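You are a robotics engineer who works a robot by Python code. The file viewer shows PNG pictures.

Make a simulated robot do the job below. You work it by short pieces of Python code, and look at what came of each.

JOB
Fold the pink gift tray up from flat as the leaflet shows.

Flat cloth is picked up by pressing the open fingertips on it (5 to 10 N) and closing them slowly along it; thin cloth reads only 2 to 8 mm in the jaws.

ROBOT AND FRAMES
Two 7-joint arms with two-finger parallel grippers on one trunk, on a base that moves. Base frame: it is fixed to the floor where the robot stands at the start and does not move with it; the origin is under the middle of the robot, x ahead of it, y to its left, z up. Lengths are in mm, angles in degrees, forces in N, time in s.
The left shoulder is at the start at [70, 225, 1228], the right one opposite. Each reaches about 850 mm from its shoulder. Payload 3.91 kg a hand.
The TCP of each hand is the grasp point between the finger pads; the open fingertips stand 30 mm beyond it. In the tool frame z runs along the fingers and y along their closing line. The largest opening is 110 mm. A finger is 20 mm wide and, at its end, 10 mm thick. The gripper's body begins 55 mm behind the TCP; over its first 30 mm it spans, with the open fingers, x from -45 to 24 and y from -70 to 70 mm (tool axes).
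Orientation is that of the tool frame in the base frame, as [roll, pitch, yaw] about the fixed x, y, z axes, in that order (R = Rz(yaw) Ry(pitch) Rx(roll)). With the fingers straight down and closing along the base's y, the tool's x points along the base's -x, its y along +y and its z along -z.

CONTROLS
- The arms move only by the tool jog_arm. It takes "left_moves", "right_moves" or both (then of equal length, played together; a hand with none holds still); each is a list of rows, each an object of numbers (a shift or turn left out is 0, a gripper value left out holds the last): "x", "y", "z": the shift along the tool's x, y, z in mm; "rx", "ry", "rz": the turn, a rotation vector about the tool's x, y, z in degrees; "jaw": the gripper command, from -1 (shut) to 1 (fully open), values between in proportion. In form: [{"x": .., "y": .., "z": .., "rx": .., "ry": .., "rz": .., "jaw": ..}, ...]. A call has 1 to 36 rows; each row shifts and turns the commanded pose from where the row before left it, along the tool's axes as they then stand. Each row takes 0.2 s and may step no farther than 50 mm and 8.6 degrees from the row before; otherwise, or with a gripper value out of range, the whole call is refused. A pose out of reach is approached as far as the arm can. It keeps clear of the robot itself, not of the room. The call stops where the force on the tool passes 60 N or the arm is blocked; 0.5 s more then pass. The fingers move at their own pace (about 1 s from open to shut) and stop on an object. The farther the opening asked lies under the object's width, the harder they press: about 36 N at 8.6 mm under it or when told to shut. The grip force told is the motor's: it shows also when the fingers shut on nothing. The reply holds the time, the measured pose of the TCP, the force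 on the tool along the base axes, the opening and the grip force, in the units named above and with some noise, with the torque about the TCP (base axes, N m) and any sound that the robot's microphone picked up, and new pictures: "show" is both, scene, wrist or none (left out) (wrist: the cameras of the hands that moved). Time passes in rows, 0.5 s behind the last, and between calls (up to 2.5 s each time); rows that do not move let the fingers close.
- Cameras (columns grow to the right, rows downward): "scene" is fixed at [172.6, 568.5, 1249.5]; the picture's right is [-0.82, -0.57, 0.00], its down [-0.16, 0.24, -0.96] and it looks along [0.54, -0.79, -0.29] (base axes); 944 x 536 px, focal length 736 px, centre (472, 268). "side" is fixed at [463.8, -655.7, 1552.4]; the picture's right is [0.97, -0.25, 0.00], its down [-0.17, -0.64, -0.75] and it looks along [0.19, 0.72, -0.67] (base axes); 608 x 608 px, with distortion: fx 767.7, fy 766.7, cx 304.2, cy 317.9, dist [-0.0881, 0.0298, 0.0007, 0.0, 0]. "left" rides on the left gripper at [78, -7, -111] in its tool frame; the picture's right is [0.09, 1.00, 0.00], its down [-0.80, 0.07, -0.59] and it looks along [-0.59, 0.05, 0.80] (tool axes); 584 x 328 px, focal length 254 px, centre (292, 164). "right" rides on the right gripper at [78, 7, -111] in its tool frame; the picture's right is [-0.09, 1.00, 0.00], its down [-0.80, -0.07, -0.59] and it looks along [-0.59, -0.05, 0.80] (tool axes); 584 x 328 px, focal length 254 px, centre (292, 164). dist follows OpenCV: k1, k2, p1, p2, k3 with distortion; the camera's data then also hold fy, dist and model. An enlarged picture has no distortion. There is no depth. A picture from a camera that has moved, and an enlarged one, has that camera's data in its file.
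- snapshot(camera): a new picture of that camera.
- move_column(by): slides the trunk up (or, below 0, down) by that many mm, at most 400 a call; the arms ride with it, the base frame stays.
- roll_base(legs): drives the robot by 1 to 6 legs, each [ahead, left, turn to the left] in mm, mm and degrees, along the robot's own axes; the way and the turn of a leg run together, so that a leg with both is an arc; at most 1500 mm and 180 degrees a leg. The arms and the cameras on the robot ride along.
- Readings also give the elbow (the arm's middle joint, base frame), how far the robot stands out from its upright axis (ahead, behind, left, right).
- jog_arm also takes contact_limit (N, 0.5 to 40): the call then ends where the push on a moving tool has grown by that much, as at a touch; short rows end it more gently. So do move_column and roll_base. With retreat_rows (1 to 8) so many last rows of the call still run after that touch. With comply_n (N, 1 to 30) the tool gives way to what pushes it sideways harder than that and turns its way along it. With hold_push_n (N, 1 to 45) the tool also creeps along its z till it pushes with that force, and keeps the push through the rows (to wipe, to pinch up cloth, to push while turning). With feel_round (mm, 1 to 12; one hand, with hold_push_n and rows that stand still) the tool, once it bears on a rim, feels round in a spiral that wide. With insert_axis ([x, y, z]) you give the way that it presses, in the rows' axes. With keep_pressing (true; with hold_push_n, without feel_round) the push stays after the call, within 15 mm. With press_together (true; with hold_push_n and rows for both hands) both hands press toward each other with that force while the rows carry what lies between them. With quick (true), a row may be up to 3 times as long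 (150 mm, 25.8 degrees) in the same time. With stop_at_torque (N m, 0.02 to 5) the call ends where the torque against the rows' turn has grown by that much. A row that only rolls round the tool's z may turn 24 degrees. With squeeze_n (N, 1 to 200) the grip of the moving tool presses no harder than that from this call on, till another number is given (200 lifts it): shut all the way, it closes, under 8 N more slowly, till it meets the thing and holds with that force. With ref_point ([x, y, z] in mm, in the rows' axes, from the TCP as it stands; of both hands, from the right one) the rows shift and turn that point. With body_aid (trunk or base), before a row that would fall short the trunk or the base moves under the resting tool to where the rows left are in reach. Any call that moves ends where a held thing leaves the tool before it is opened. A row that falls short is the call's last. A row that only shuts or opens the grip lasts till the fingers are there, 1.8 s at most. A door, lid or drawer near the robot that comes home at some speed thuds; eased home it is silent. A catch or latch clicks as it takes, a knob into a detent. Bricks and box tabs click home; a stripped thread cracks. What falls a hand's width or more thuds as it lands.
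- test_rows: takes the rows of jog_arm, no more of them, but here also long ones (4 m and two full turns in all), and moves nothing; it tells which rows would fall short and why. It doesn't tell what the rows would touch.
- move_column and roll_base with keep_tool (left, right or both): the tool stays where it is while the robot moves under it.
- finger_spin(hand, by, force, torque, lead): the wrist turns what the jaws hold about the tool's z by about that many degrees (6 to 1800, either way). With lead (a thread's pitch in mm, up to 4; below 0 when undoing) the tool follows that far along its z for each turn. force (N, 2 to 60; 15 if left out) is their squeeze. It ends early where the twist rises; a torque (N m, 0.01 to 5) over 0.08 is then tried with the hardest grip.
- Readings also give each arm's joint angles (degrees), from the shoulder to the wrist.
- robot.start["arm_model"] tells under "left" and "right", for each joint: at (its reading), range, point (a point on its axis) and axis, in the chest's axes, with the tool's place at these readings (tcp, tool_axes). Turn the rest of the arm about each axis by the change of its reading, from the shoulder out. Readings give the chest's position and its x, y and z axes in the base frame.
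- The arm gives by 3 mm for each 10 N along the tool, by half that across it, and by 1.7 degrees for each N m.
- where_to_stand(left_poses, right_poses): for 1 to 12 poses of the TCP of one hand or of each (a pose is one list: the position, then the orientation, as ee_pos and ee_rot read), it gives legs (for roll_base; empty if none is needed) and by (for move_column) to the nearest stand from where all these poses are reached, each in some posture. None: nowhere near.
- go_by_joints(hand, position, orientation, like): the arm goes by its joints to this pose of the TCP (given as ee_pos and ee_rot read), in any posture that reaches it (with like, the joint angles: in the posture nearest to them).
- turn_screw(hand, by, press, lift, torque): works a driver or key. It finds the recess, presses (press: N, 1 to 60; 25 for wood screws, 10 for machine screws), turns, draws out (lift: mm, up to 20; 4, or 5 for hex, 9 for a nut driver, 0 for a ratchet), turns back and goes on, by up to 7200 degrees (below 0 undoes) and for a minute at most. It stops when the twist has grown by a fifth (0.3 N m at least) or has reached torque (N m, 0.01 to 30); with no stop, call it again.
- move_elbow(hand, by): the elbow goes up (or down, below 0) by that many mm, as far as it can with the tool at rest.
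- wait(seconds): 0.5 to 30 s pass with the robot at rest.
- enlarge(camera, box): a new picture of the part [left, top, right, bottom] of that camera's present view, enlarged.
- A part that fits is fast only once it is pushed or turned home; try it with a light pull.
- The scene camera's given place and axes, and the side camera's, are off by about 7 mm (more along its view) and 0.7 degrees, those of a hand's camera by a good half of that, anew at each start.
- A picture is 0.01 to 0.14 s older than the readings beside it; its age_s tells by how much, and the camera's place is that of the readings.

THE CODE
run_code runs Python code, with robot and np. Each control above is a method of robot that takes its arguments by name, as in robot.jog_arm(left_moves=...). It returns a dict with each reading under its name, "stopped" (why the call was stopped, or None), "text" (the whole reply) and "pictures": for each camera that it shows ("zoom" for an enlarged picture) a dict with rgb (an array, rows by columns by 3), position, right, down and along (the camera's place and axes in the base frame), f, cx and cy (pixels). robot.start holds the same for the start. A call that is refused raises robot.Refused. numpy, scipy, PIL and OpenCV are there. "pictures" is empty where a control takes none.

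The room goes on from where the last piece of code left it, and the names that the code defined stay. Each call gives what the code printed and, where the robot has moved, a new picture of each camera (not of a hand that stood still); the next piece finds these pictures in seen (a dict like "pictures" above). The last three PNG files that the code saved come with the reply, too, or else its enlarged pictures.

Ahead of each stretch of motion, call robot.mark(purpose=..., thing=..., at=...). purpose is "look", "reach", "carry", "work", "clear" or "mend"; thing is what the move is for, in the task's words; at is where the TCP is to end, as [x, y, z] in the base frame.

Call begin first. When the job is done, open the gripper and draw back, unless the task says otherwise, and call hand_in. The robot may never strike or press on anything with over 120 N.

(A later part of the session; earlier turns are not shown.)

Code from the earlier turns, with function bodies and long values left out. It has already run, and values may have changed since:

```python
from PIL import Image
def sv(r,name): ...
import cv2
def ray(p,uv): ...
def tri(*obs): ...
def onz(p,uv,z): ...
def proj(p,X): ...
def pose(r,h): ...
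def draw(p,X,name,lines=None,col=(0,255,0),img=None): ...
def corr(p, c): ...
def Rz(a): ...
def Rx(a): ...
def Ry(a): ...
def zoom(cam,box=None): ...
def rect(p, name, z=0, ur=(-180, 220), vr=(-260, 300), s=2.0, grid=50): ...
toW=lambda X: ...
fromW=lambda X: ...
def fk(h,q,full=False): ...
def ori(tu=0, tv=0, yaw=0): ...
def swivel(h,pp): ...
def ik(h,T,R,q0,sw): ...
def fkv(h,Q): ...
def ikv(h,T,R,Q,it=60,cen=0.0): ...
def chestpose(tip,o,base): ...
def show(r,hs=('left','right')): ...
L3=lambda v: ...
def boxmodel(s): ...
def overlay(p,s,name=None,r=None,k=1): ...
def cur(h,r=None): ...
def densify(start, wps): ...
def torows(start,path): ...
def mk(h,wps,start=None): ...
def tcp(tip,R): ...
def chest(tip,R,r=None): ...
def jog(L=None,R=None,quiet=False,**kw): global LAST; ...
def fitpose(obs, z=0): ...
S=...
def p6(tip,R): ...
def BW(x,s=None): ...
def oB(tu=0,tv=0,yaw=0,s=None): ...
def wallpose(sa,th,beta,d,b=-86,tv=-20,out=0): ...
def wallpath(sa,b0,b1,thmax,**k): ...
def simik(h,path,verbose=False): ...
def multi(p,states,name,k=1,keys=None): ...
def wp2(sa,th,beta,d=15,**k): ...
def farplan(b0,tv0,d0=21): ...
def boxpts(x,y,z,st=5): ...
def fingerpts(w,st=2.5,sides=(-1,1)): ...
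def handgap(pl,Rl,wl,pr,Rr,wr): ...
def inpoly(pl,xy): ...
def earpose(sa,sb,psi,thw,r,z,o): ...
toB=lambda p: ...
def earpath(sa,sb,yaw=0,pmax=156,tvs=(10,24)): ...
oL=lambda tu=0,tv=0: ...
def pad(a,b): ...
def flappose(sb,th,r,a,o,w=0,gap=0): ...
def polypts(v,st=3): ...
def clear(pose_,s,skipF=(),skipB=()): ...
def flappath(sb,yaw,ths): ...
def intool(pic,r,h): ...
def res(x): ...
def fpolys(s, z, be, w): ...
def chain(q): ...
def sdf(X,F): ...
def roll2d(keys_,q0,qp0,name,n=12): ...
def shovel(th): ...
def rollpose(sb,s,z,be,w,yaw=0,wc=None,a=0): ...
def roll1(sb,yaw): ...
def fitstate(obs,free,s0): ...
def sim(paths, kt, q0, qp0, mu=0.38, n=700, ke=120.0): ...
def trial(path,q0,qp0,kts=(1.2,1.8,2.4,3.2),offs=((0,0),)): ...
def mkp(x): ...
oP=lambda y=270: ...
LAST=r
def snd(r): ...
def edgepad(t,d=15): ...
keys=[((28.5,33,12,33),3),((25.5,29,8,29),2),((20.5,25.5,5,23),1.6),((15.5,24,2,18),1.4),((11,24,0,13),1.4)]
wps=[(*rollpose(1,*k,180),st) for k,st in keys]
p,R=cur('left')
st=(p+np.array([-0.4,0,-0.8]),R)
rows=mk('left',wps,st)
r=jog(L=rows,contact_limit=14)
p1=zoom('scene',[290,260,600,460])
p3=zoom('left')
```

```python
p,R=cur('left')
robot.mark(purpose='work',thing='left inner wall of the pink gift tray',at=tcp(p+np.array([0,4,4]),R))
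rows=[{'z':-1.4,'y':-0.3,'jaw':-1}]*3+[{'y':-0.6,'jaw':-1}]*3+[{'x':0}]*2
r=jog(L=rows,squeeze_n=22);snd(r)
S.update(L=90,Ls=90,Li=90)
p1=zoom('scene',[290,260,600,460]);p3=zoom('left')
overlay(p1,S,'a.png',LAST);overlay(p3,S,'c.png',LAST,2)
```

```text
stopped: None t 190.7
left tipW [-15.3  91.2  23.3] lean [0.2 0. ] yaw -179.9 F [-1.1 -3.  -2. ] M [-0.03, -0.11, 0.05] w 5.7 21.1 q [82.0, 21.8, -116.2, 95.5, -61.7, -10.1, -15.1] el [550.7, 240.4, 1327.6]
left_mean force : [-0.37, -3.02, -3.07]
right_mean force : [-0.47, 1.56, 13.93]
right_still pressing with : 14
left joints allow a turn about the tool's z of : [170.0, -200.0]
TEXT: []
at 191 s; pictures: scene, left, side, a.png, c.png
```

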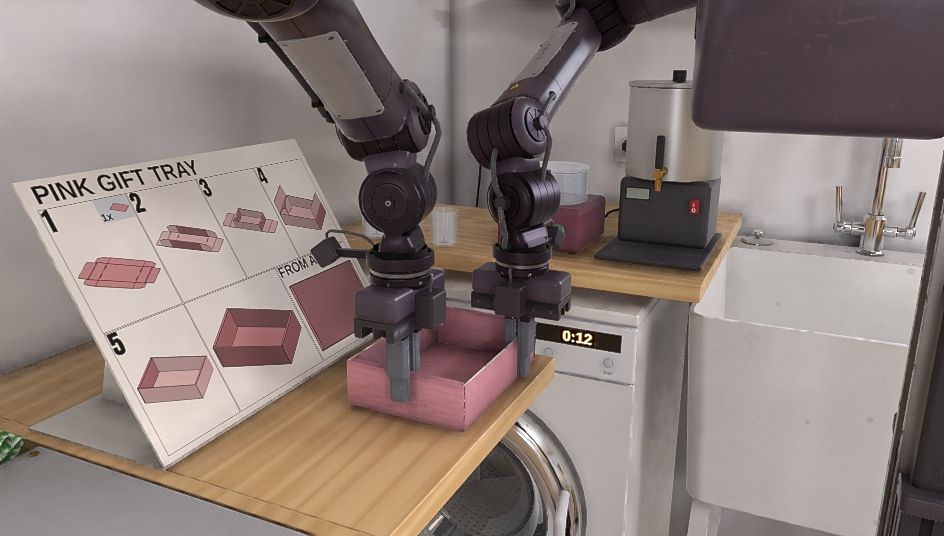

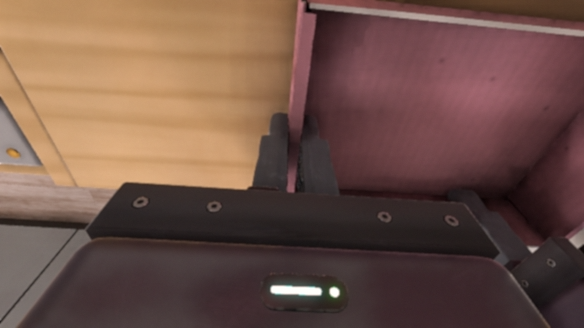

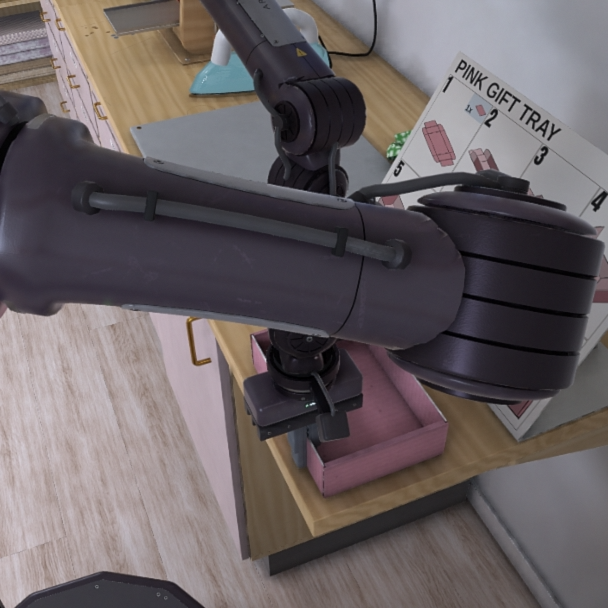

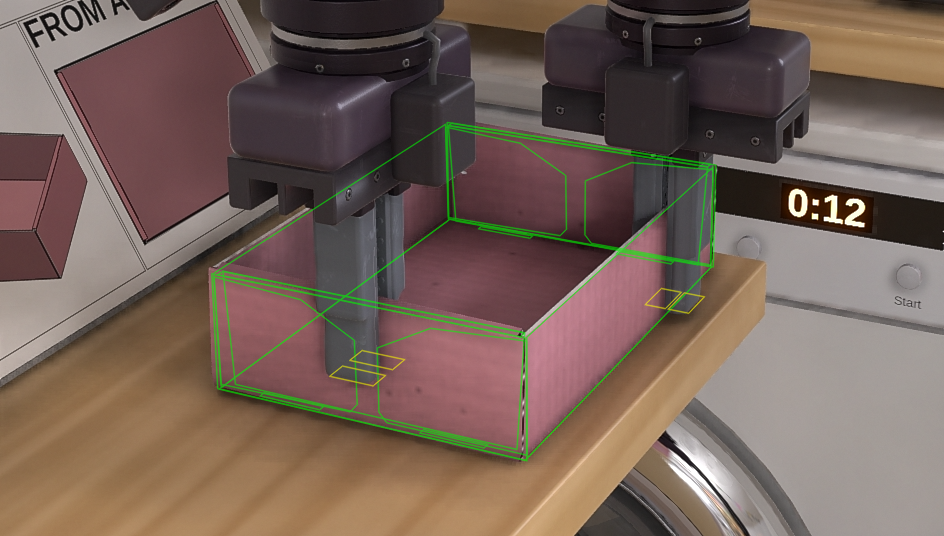

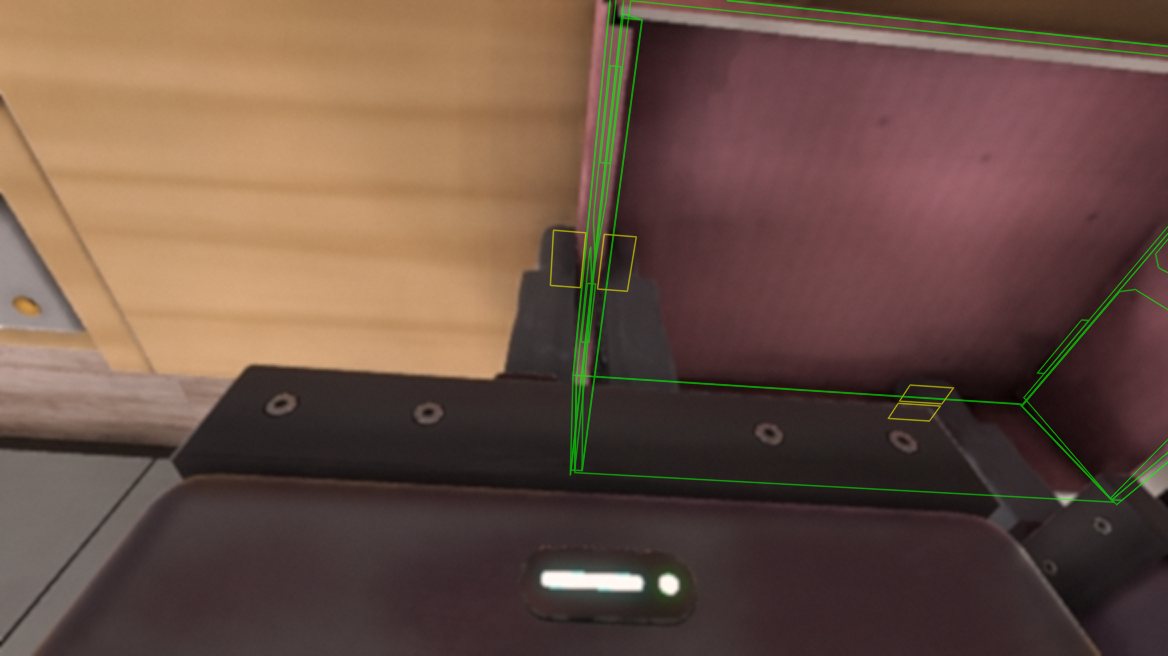

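```python
p,R=cur('left')
robot.mark(purpose='work',thing='tabs of the left inner wall of the pink gift tray',at=tcp(p+np.array([0,0,-5]),R))
r=jog(L=[{'z':1.2,'jaw':-1}]*7+[{'x':0}]*2,squeeze_n=14,contact_limit=25);snd(r)
p1=zoom('scene',[290,260,600,460]);p3=zoom('left')
overlay(p1,S,'a.png',LAST);overlay(p3,None,'c.png',None,2)
```

```text
stopped: None t 192.7
left tipW [-14.4  90.6  22. ] lean [ 0.4 -0.1] yaw -179.8 F [-1.  -0.9 13.6] M [-0.0, 0.18, -0.01] w 6.2 14.9 q [81.7, 21.6, -116.1, 94.6, -61.6, -9.7, -15.7] el [550.7, 242.6, 1328.9]
left_mean force : [-0.77, -1.44, 13.16]
right_mean force : [0.85, 2.01, 13.84]
right_still pressing with : 14
left joints allow a turn about the tool's z of : [170.0, -200.0]
TEXT: []
at 193 s; pictures: scene, side, a.png, c.png
```

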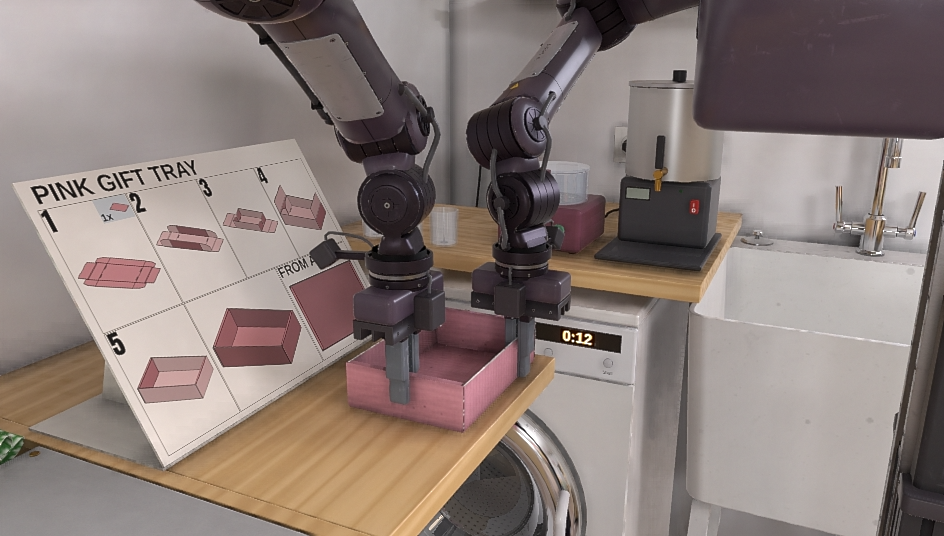

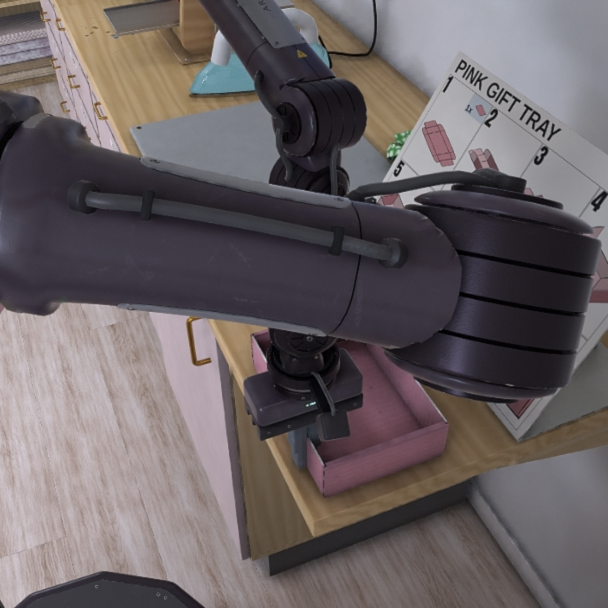

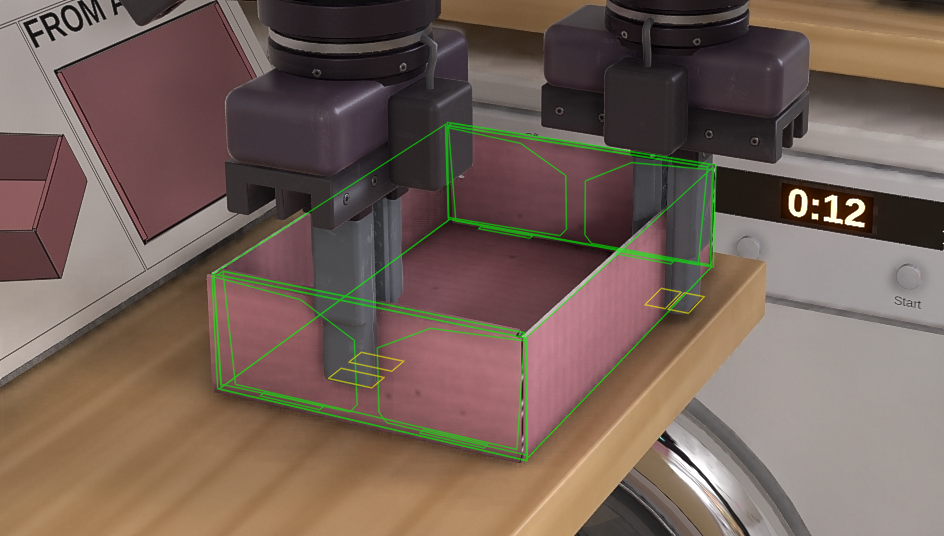

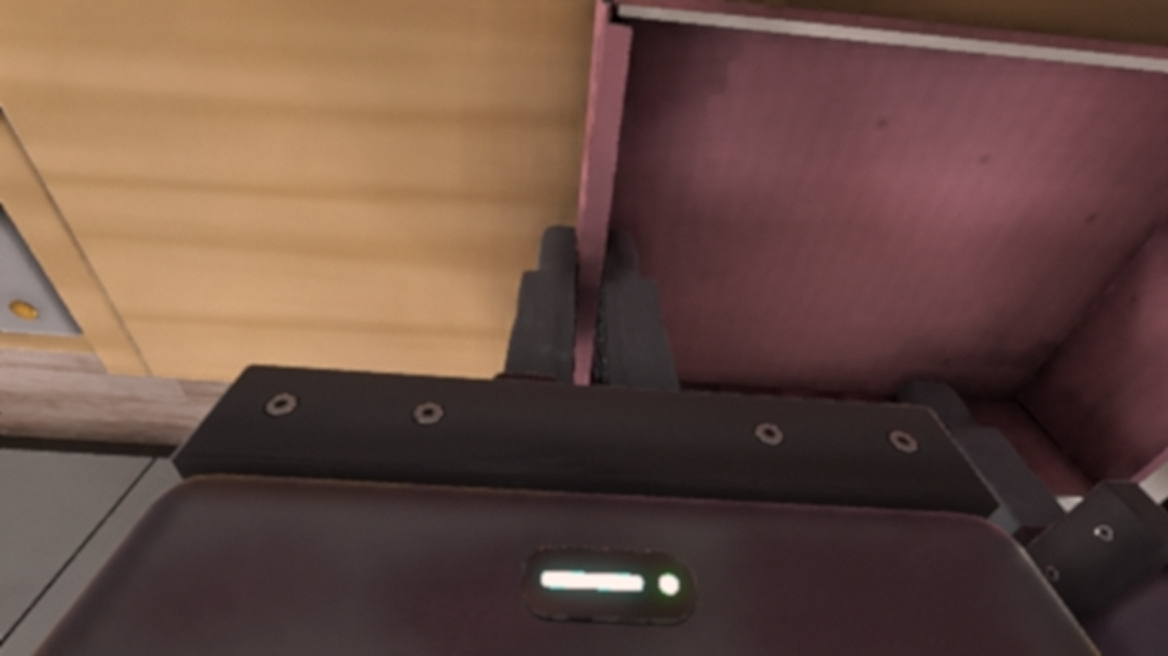

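```python
print(r['text'])
pa=zoom('scene',[425,360,505,440]);pb=zoom('left',[250,0,370,70]);pc=zoom('side',[300,410,460,510])
```

```text
time_s: 192.7
left_ee_pos: [640.2, 7.2, 925.3]
left_ee_rot: [-179.9, 0.4, 8.8]
left_force: [-0.9, -1.0, 13.6]
left_mean force: [-0.77, -1.44, 13.16]
left_moment: [-0.03, 0.18, -0.01]
left_gripper_width: 6.2
left_grasp_force: 14.9
left_joint angles: [81.7, 21.6, -116.1, 94.6, -61.6, -9.7, -15.7]
left_elbow: [550.7, 242.6, 1328.9]
right_ee_pos: [591.9, -158.4, 905.4]
right_ee_rot: [-179.8, -0.1, -81.4]
right_force: [1.2, 2.4, 15.4]
right_mean force: [0.85, 2.01, 13.84]
right_still pressing with: 14
right_moment: [-0.12, -0.01, 0.06]
right_gripper_width: 1.4
right_grasp_force: 35.8
right_joint angles: [78.6, 24.3, -119.6, 104.9, -58.8, -18.8, 76.2]
right_elbow: [618.1, -406.5, 1312.9]
left joints allow a turn about the tool's z of: [170.0, -200.0]
trunk travel left (down, up): [-873.0, 67.0]
robot x, y, heading: [236.9, -117.7, 6.9]
stands out: [516.0, 265.0, 393.0, 405.0]
chest position: [243.1, -116.0, 1378.6]
chest axes: [[0.993, 0.118, -0.0021], [-0.118, 0.993, -0.0003], [0.0021, 0.0005, 1.0]]
at 193 s; pictures: 300_zoom.png, 301_zoom.png, 302_zoom.png
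```

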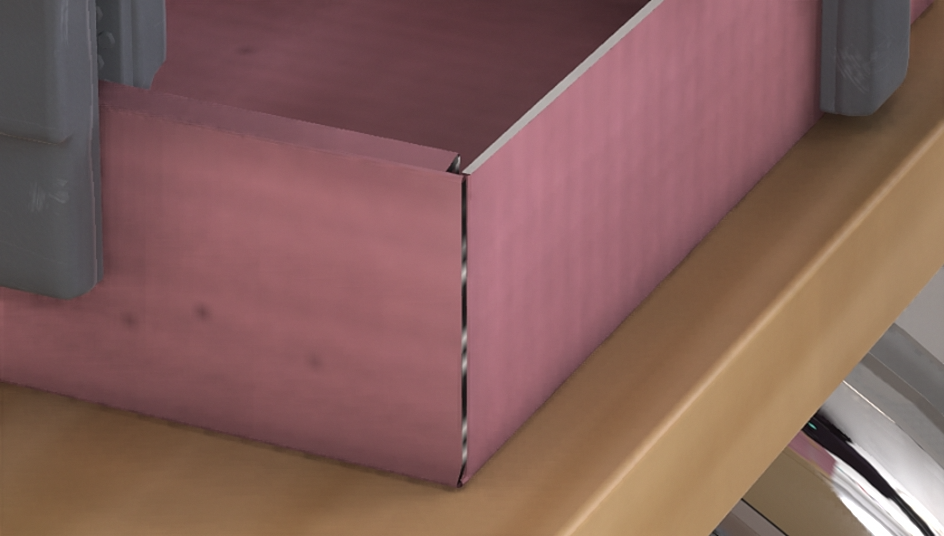

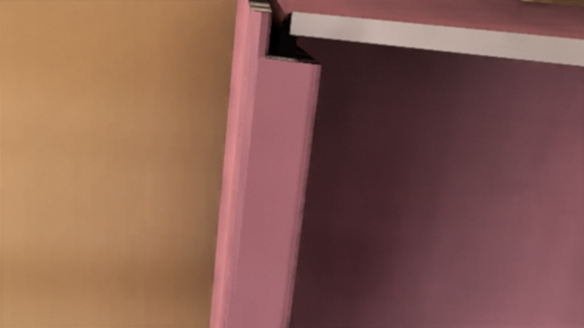

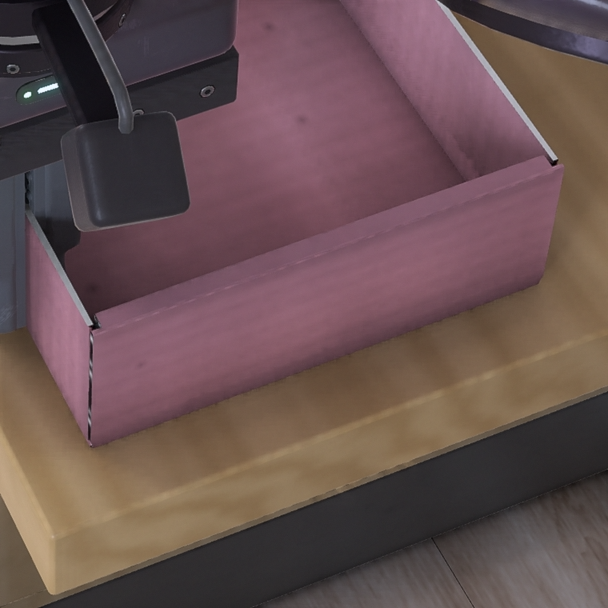

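```python
p,R=cur('left')
robot.mark(purpose='work',thing='tabs of the left inner wall of the pink gift tray',at=tcp(p+np.array([0,0,-3]),R))
r=jog(L=[{'z':1.2,'jaw':-1}]*4+[{'x':0}]*2,squeeze_n=14,contact_limit=18);snd(r)
pa=zoom('scene',[425,360,505,440]);pb=zoom('left',[250,0,370,70])
```

```text
stopped: None t 194.1
left tipW [-14.8  90.4  20.2] lean [ 0.2 -0.2] yaw 180.0 F [-1.7  0.5 21.2] M [0.02, 0.12, 0.02] w 6.2 15.2 q [81.5, 21.4, -116.2, 94.3, -61.5, -9.9, -15.8] el [550.8, 241.7, 1325.9]
left_mean force : [-2.01, 0.54, 21.04]
right_mean force : [1.57, 2.1, 13.26]
right_still pressing with : 14
left joints allow a turn about the tool's z of : [170.0, -200.0]
heard : click, click
TEXT: ['heard: click, click']
at 194 s; pictures: scene, side, 304_zoom.png, 305_zoom.png
```

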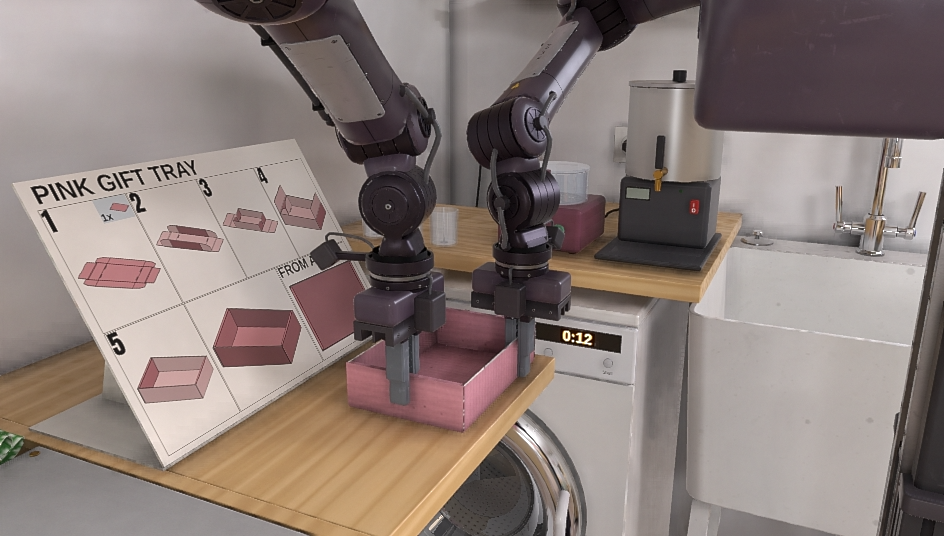

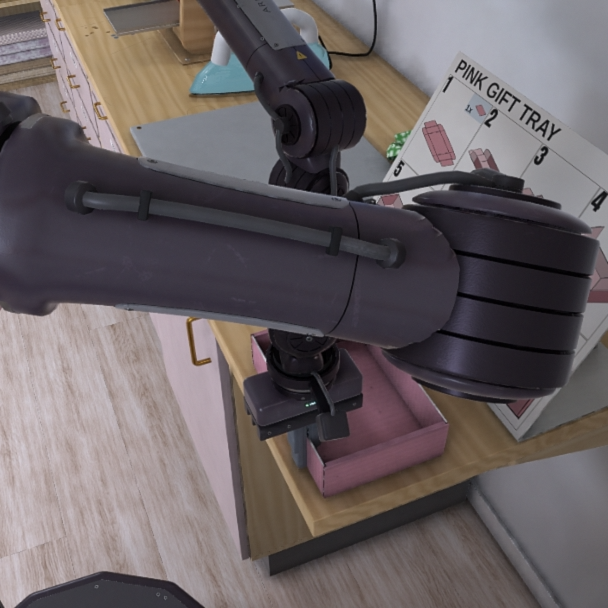

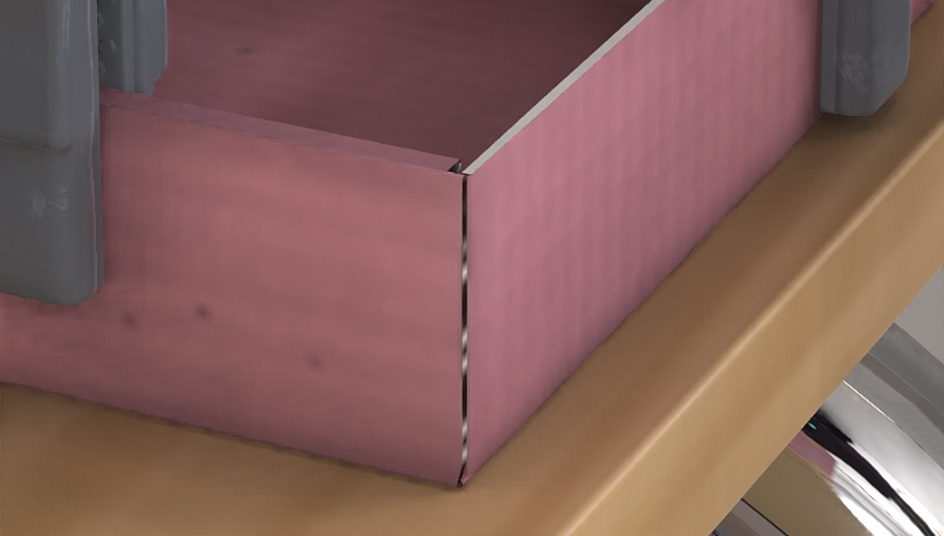

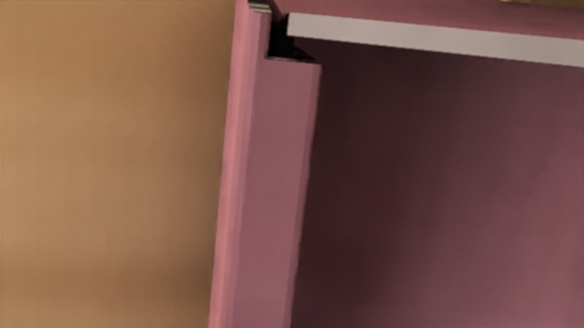

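```python
j=26/55-1
L=[{'z':-2},{'z':-2},{'jaw':j},{'z':-5},{'z':-12},{'z':-20},{'z':-26},{'z':-28,'y':-6,'x':-4,'jaw':0.3},{'z':-26,'y':-12,'x':-8},{'z':-20,'y':-14,'x':-10},{'z':-10,'y':-8,'x':-6}]
Rr_=[{'z':-2.5},{'z':-2.3},{'jaw':j},{'z':-5},{'z':-12},{'z':-20},{'z':-28},{'z':-30,'y':4,'x':4,'jaw':0.3},{'z':-28,'y':8,'x':9},{'z':-22,'y':10,'x':12},{'z':-12,'y':6,'x':7}]
print(robot.test_rows(left_moves=L,right_moves=Rr_)['text'])
def endp(h,rows):
    p,R=cur(h)
    return p+R@np.sum([[x.get(k,0) for k in 'xyz'] for x in rows],0),R
print(endp('left',L)[0],endp('right',Rr_)[0])
```

```text
every row is in reach
[-42.2 129.8 171.5] [-115.5  -97.7  163.8]
at 194 s; pictures: scene, side
```

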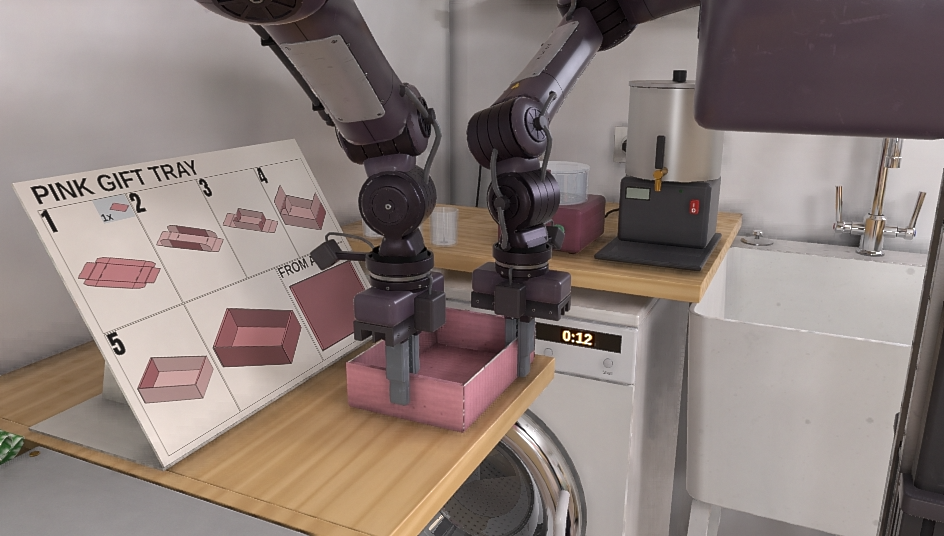

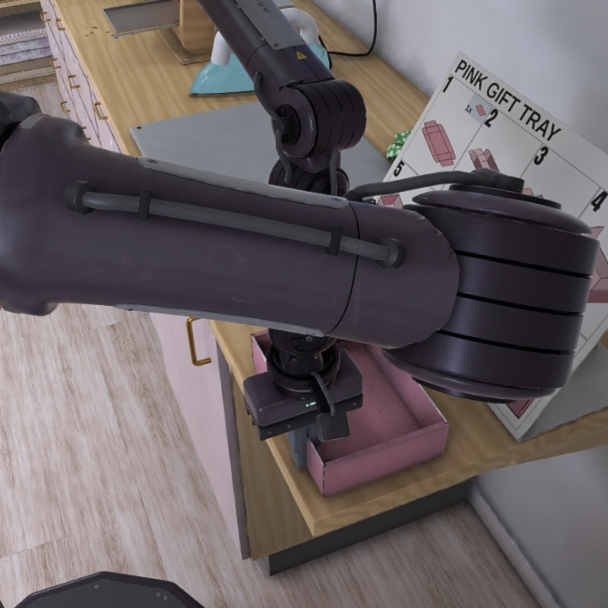

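```python
L[7]['jaw']=1;Rr_[7]['jaw']=1
robot.mark(purpose='clear',thing='pink gift tray',at=tcp(*endp('left',L)))
r=jog(L=L,R=Rr_,squeeze_n=200);snd(r)
p1=zoom('scene',[310,280,580,450]);p2=zoom('side',[230,300,470,520]);p3=zoom('right');p4=zoom('left')
overlay(p1,S,'a.png');overlay(p1,None,'b.png');overlay(p2,None,'c.png')
```

```text
stopped: None t 197.8
left tipW [-41.5 132.9 164.2] lean [ 0.1 -0.2] yaw 180.0 F [-0.2  0.3  0.1] M [0.02, -0.0, 0.0] w 110.0 0.0 q [104.4, 33.9, -115.3, 119.8, -69.5, 2.0, -4.4] el [516.4, 295.2, 1433.0]
right tipW [-115.1 -100.6  158.3] lean [-0.2  0.2] yaw 89.9 F [-0.  -0.1  0.5] M [-0.01, 0.0, 0.0] w 109.5 0.0 q [100.2, 36.4, -112.5, 131.9, -72.5, -5.0, 91.3] el [602.9, -460.7, 1416.9]
left joints allow a turn about the tool's z of : [180.0, -180.0]
right joints allow a turn about the tool's z of : [80.0, -270.0]
TEXT: []
at 198 s; pictures: scene, right, left, side, a.png, b.png, c.png
```

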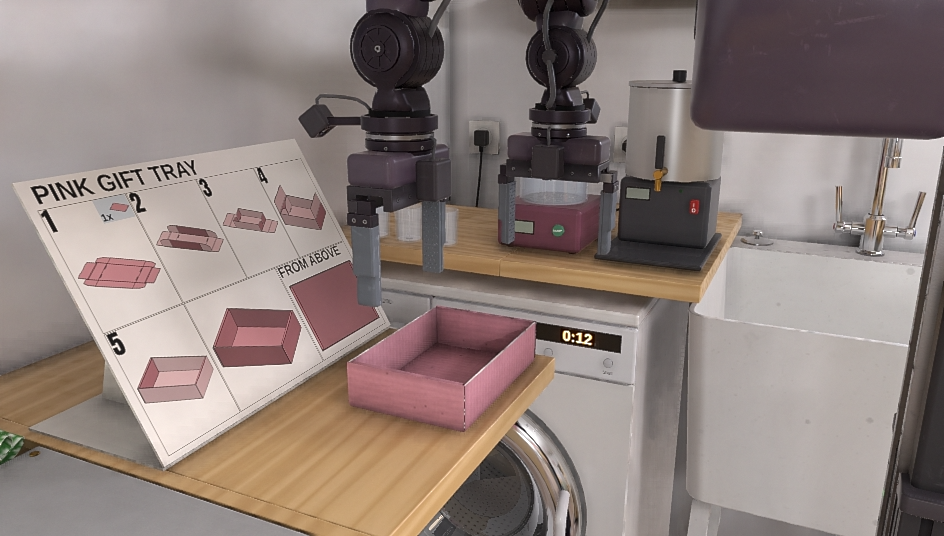

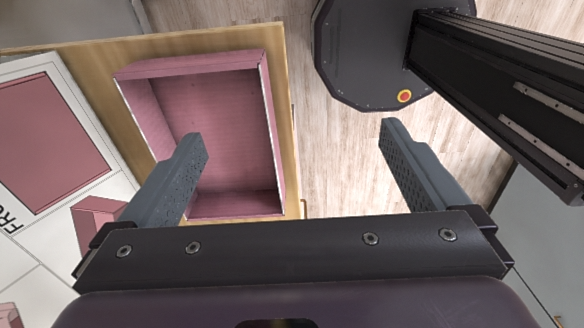

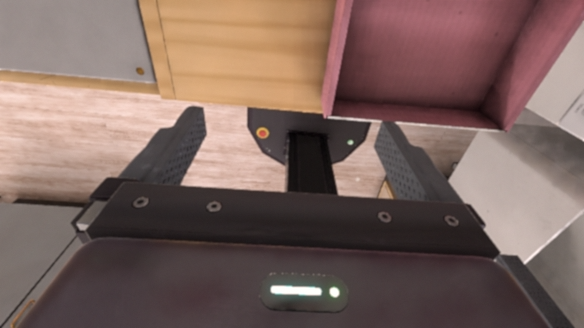

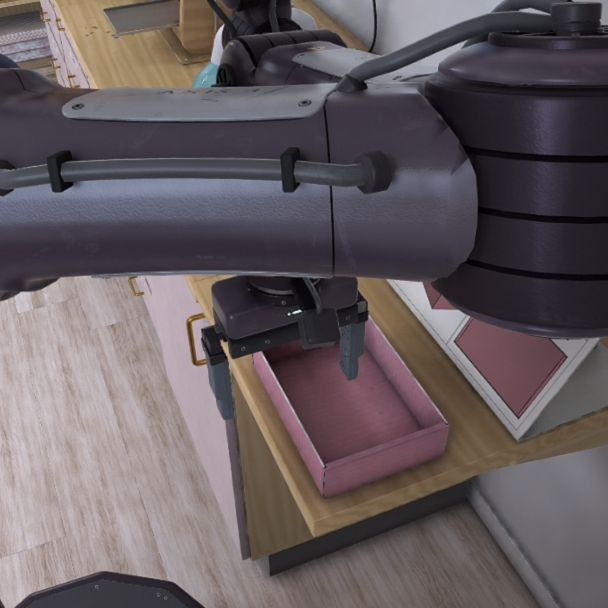

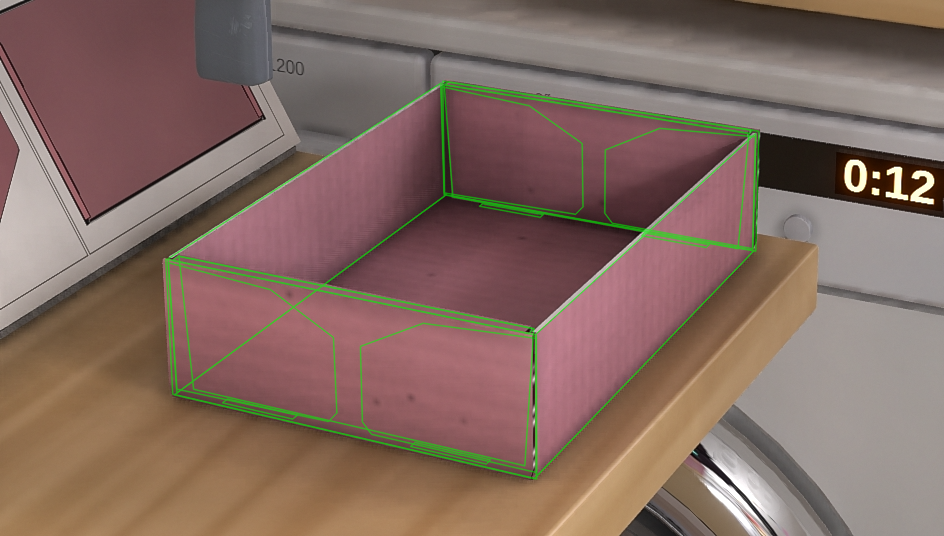

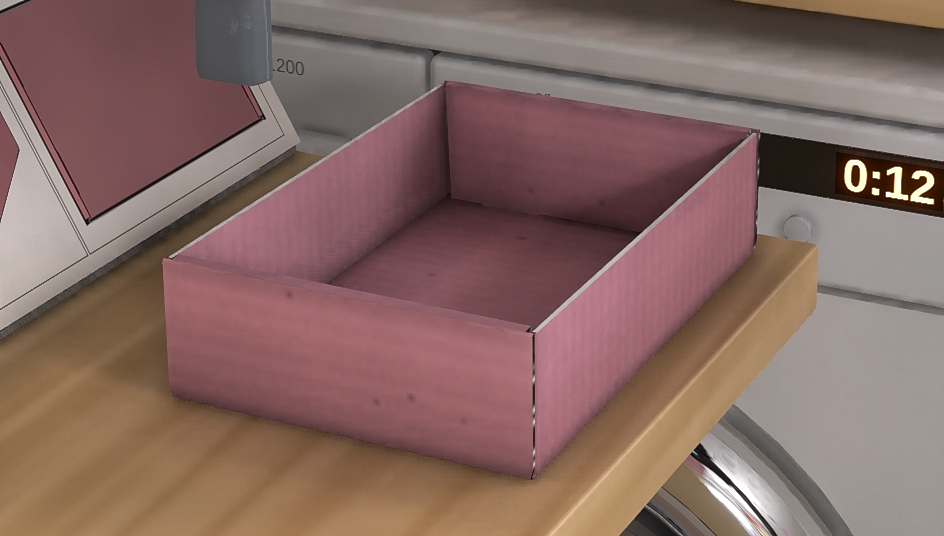

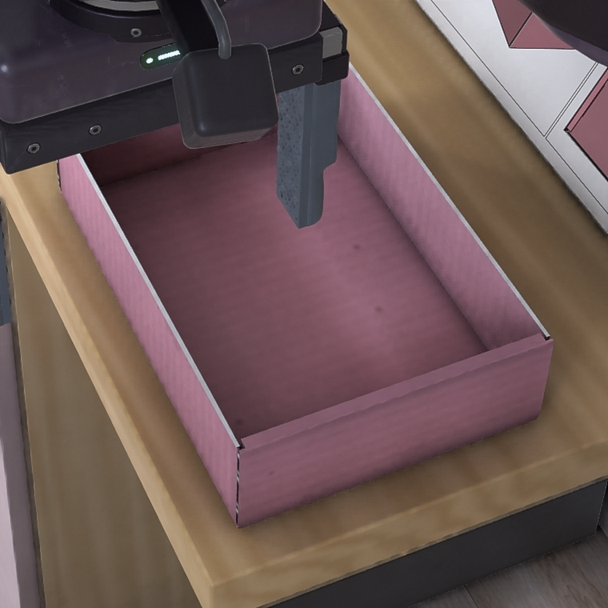

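```python
pa=zoom('right',[175,170,295,235]);pb=zoom('scene',[425,298,545,368]);pc=zoom('scene')
def br(p,g=0.7): return (255*(np.asarray(p['rgb'])/255.)**g).astype('uint8')
Image.fromarray(cv2.resize(br(pa),None,fx=2,fy=2,interpolation=cv2.INTER_CUBIC)).save('a.png');Image.fromarray(br(pb)).save('b.png')
s0=np.asarray(robot.start['pictures']['scene']['rgb']).astype('uint8')
Image.fromarray(np.vstack([s0,np.asarray(pc['rgb']).astype('uint8')])).save('c.png')
```

```text
at 198 s; pictures: a.png, b.png, c.png
```

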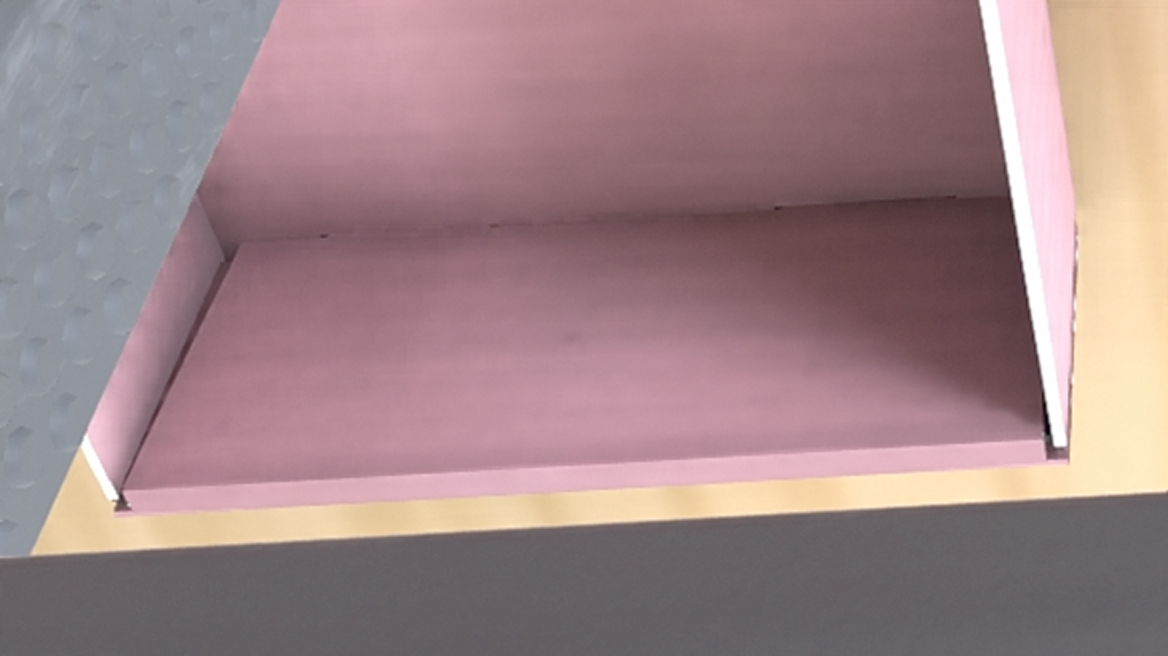

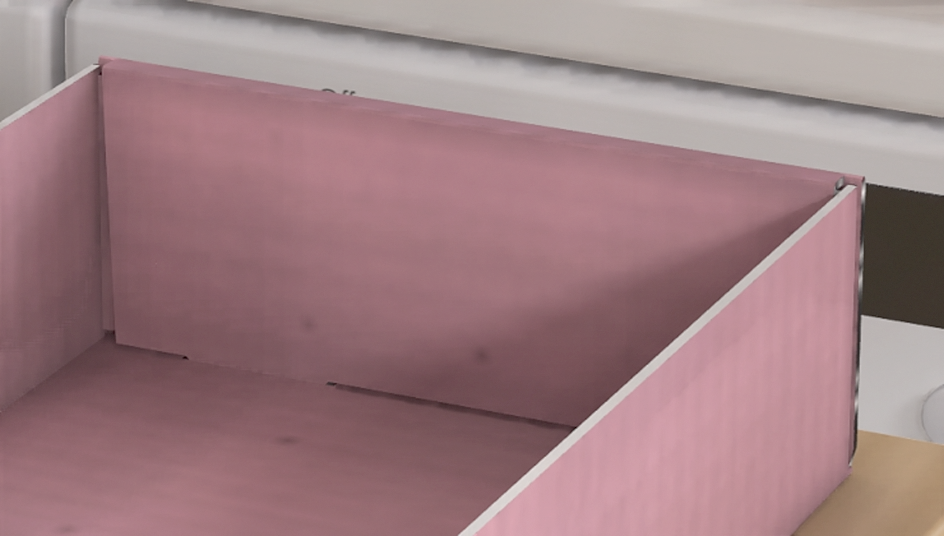

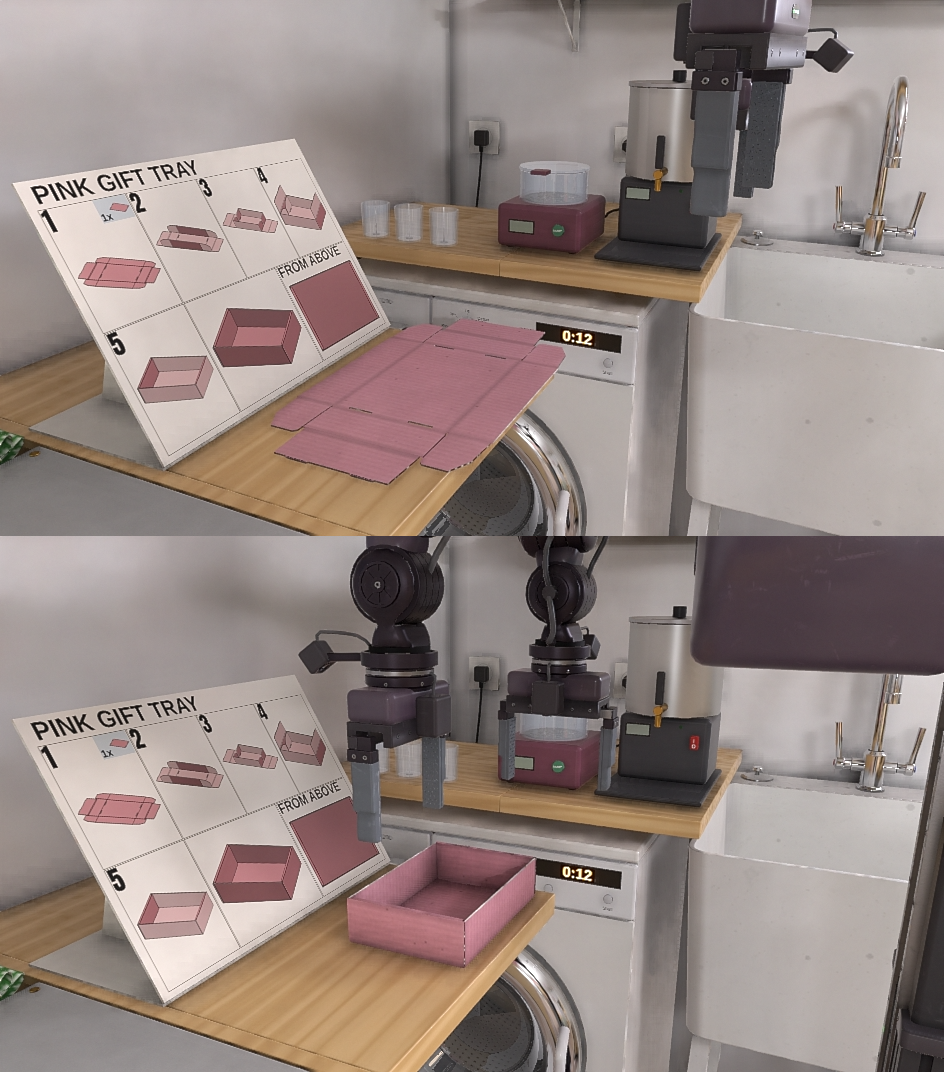

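Request:
hand_in()

```text
Handed in.
```

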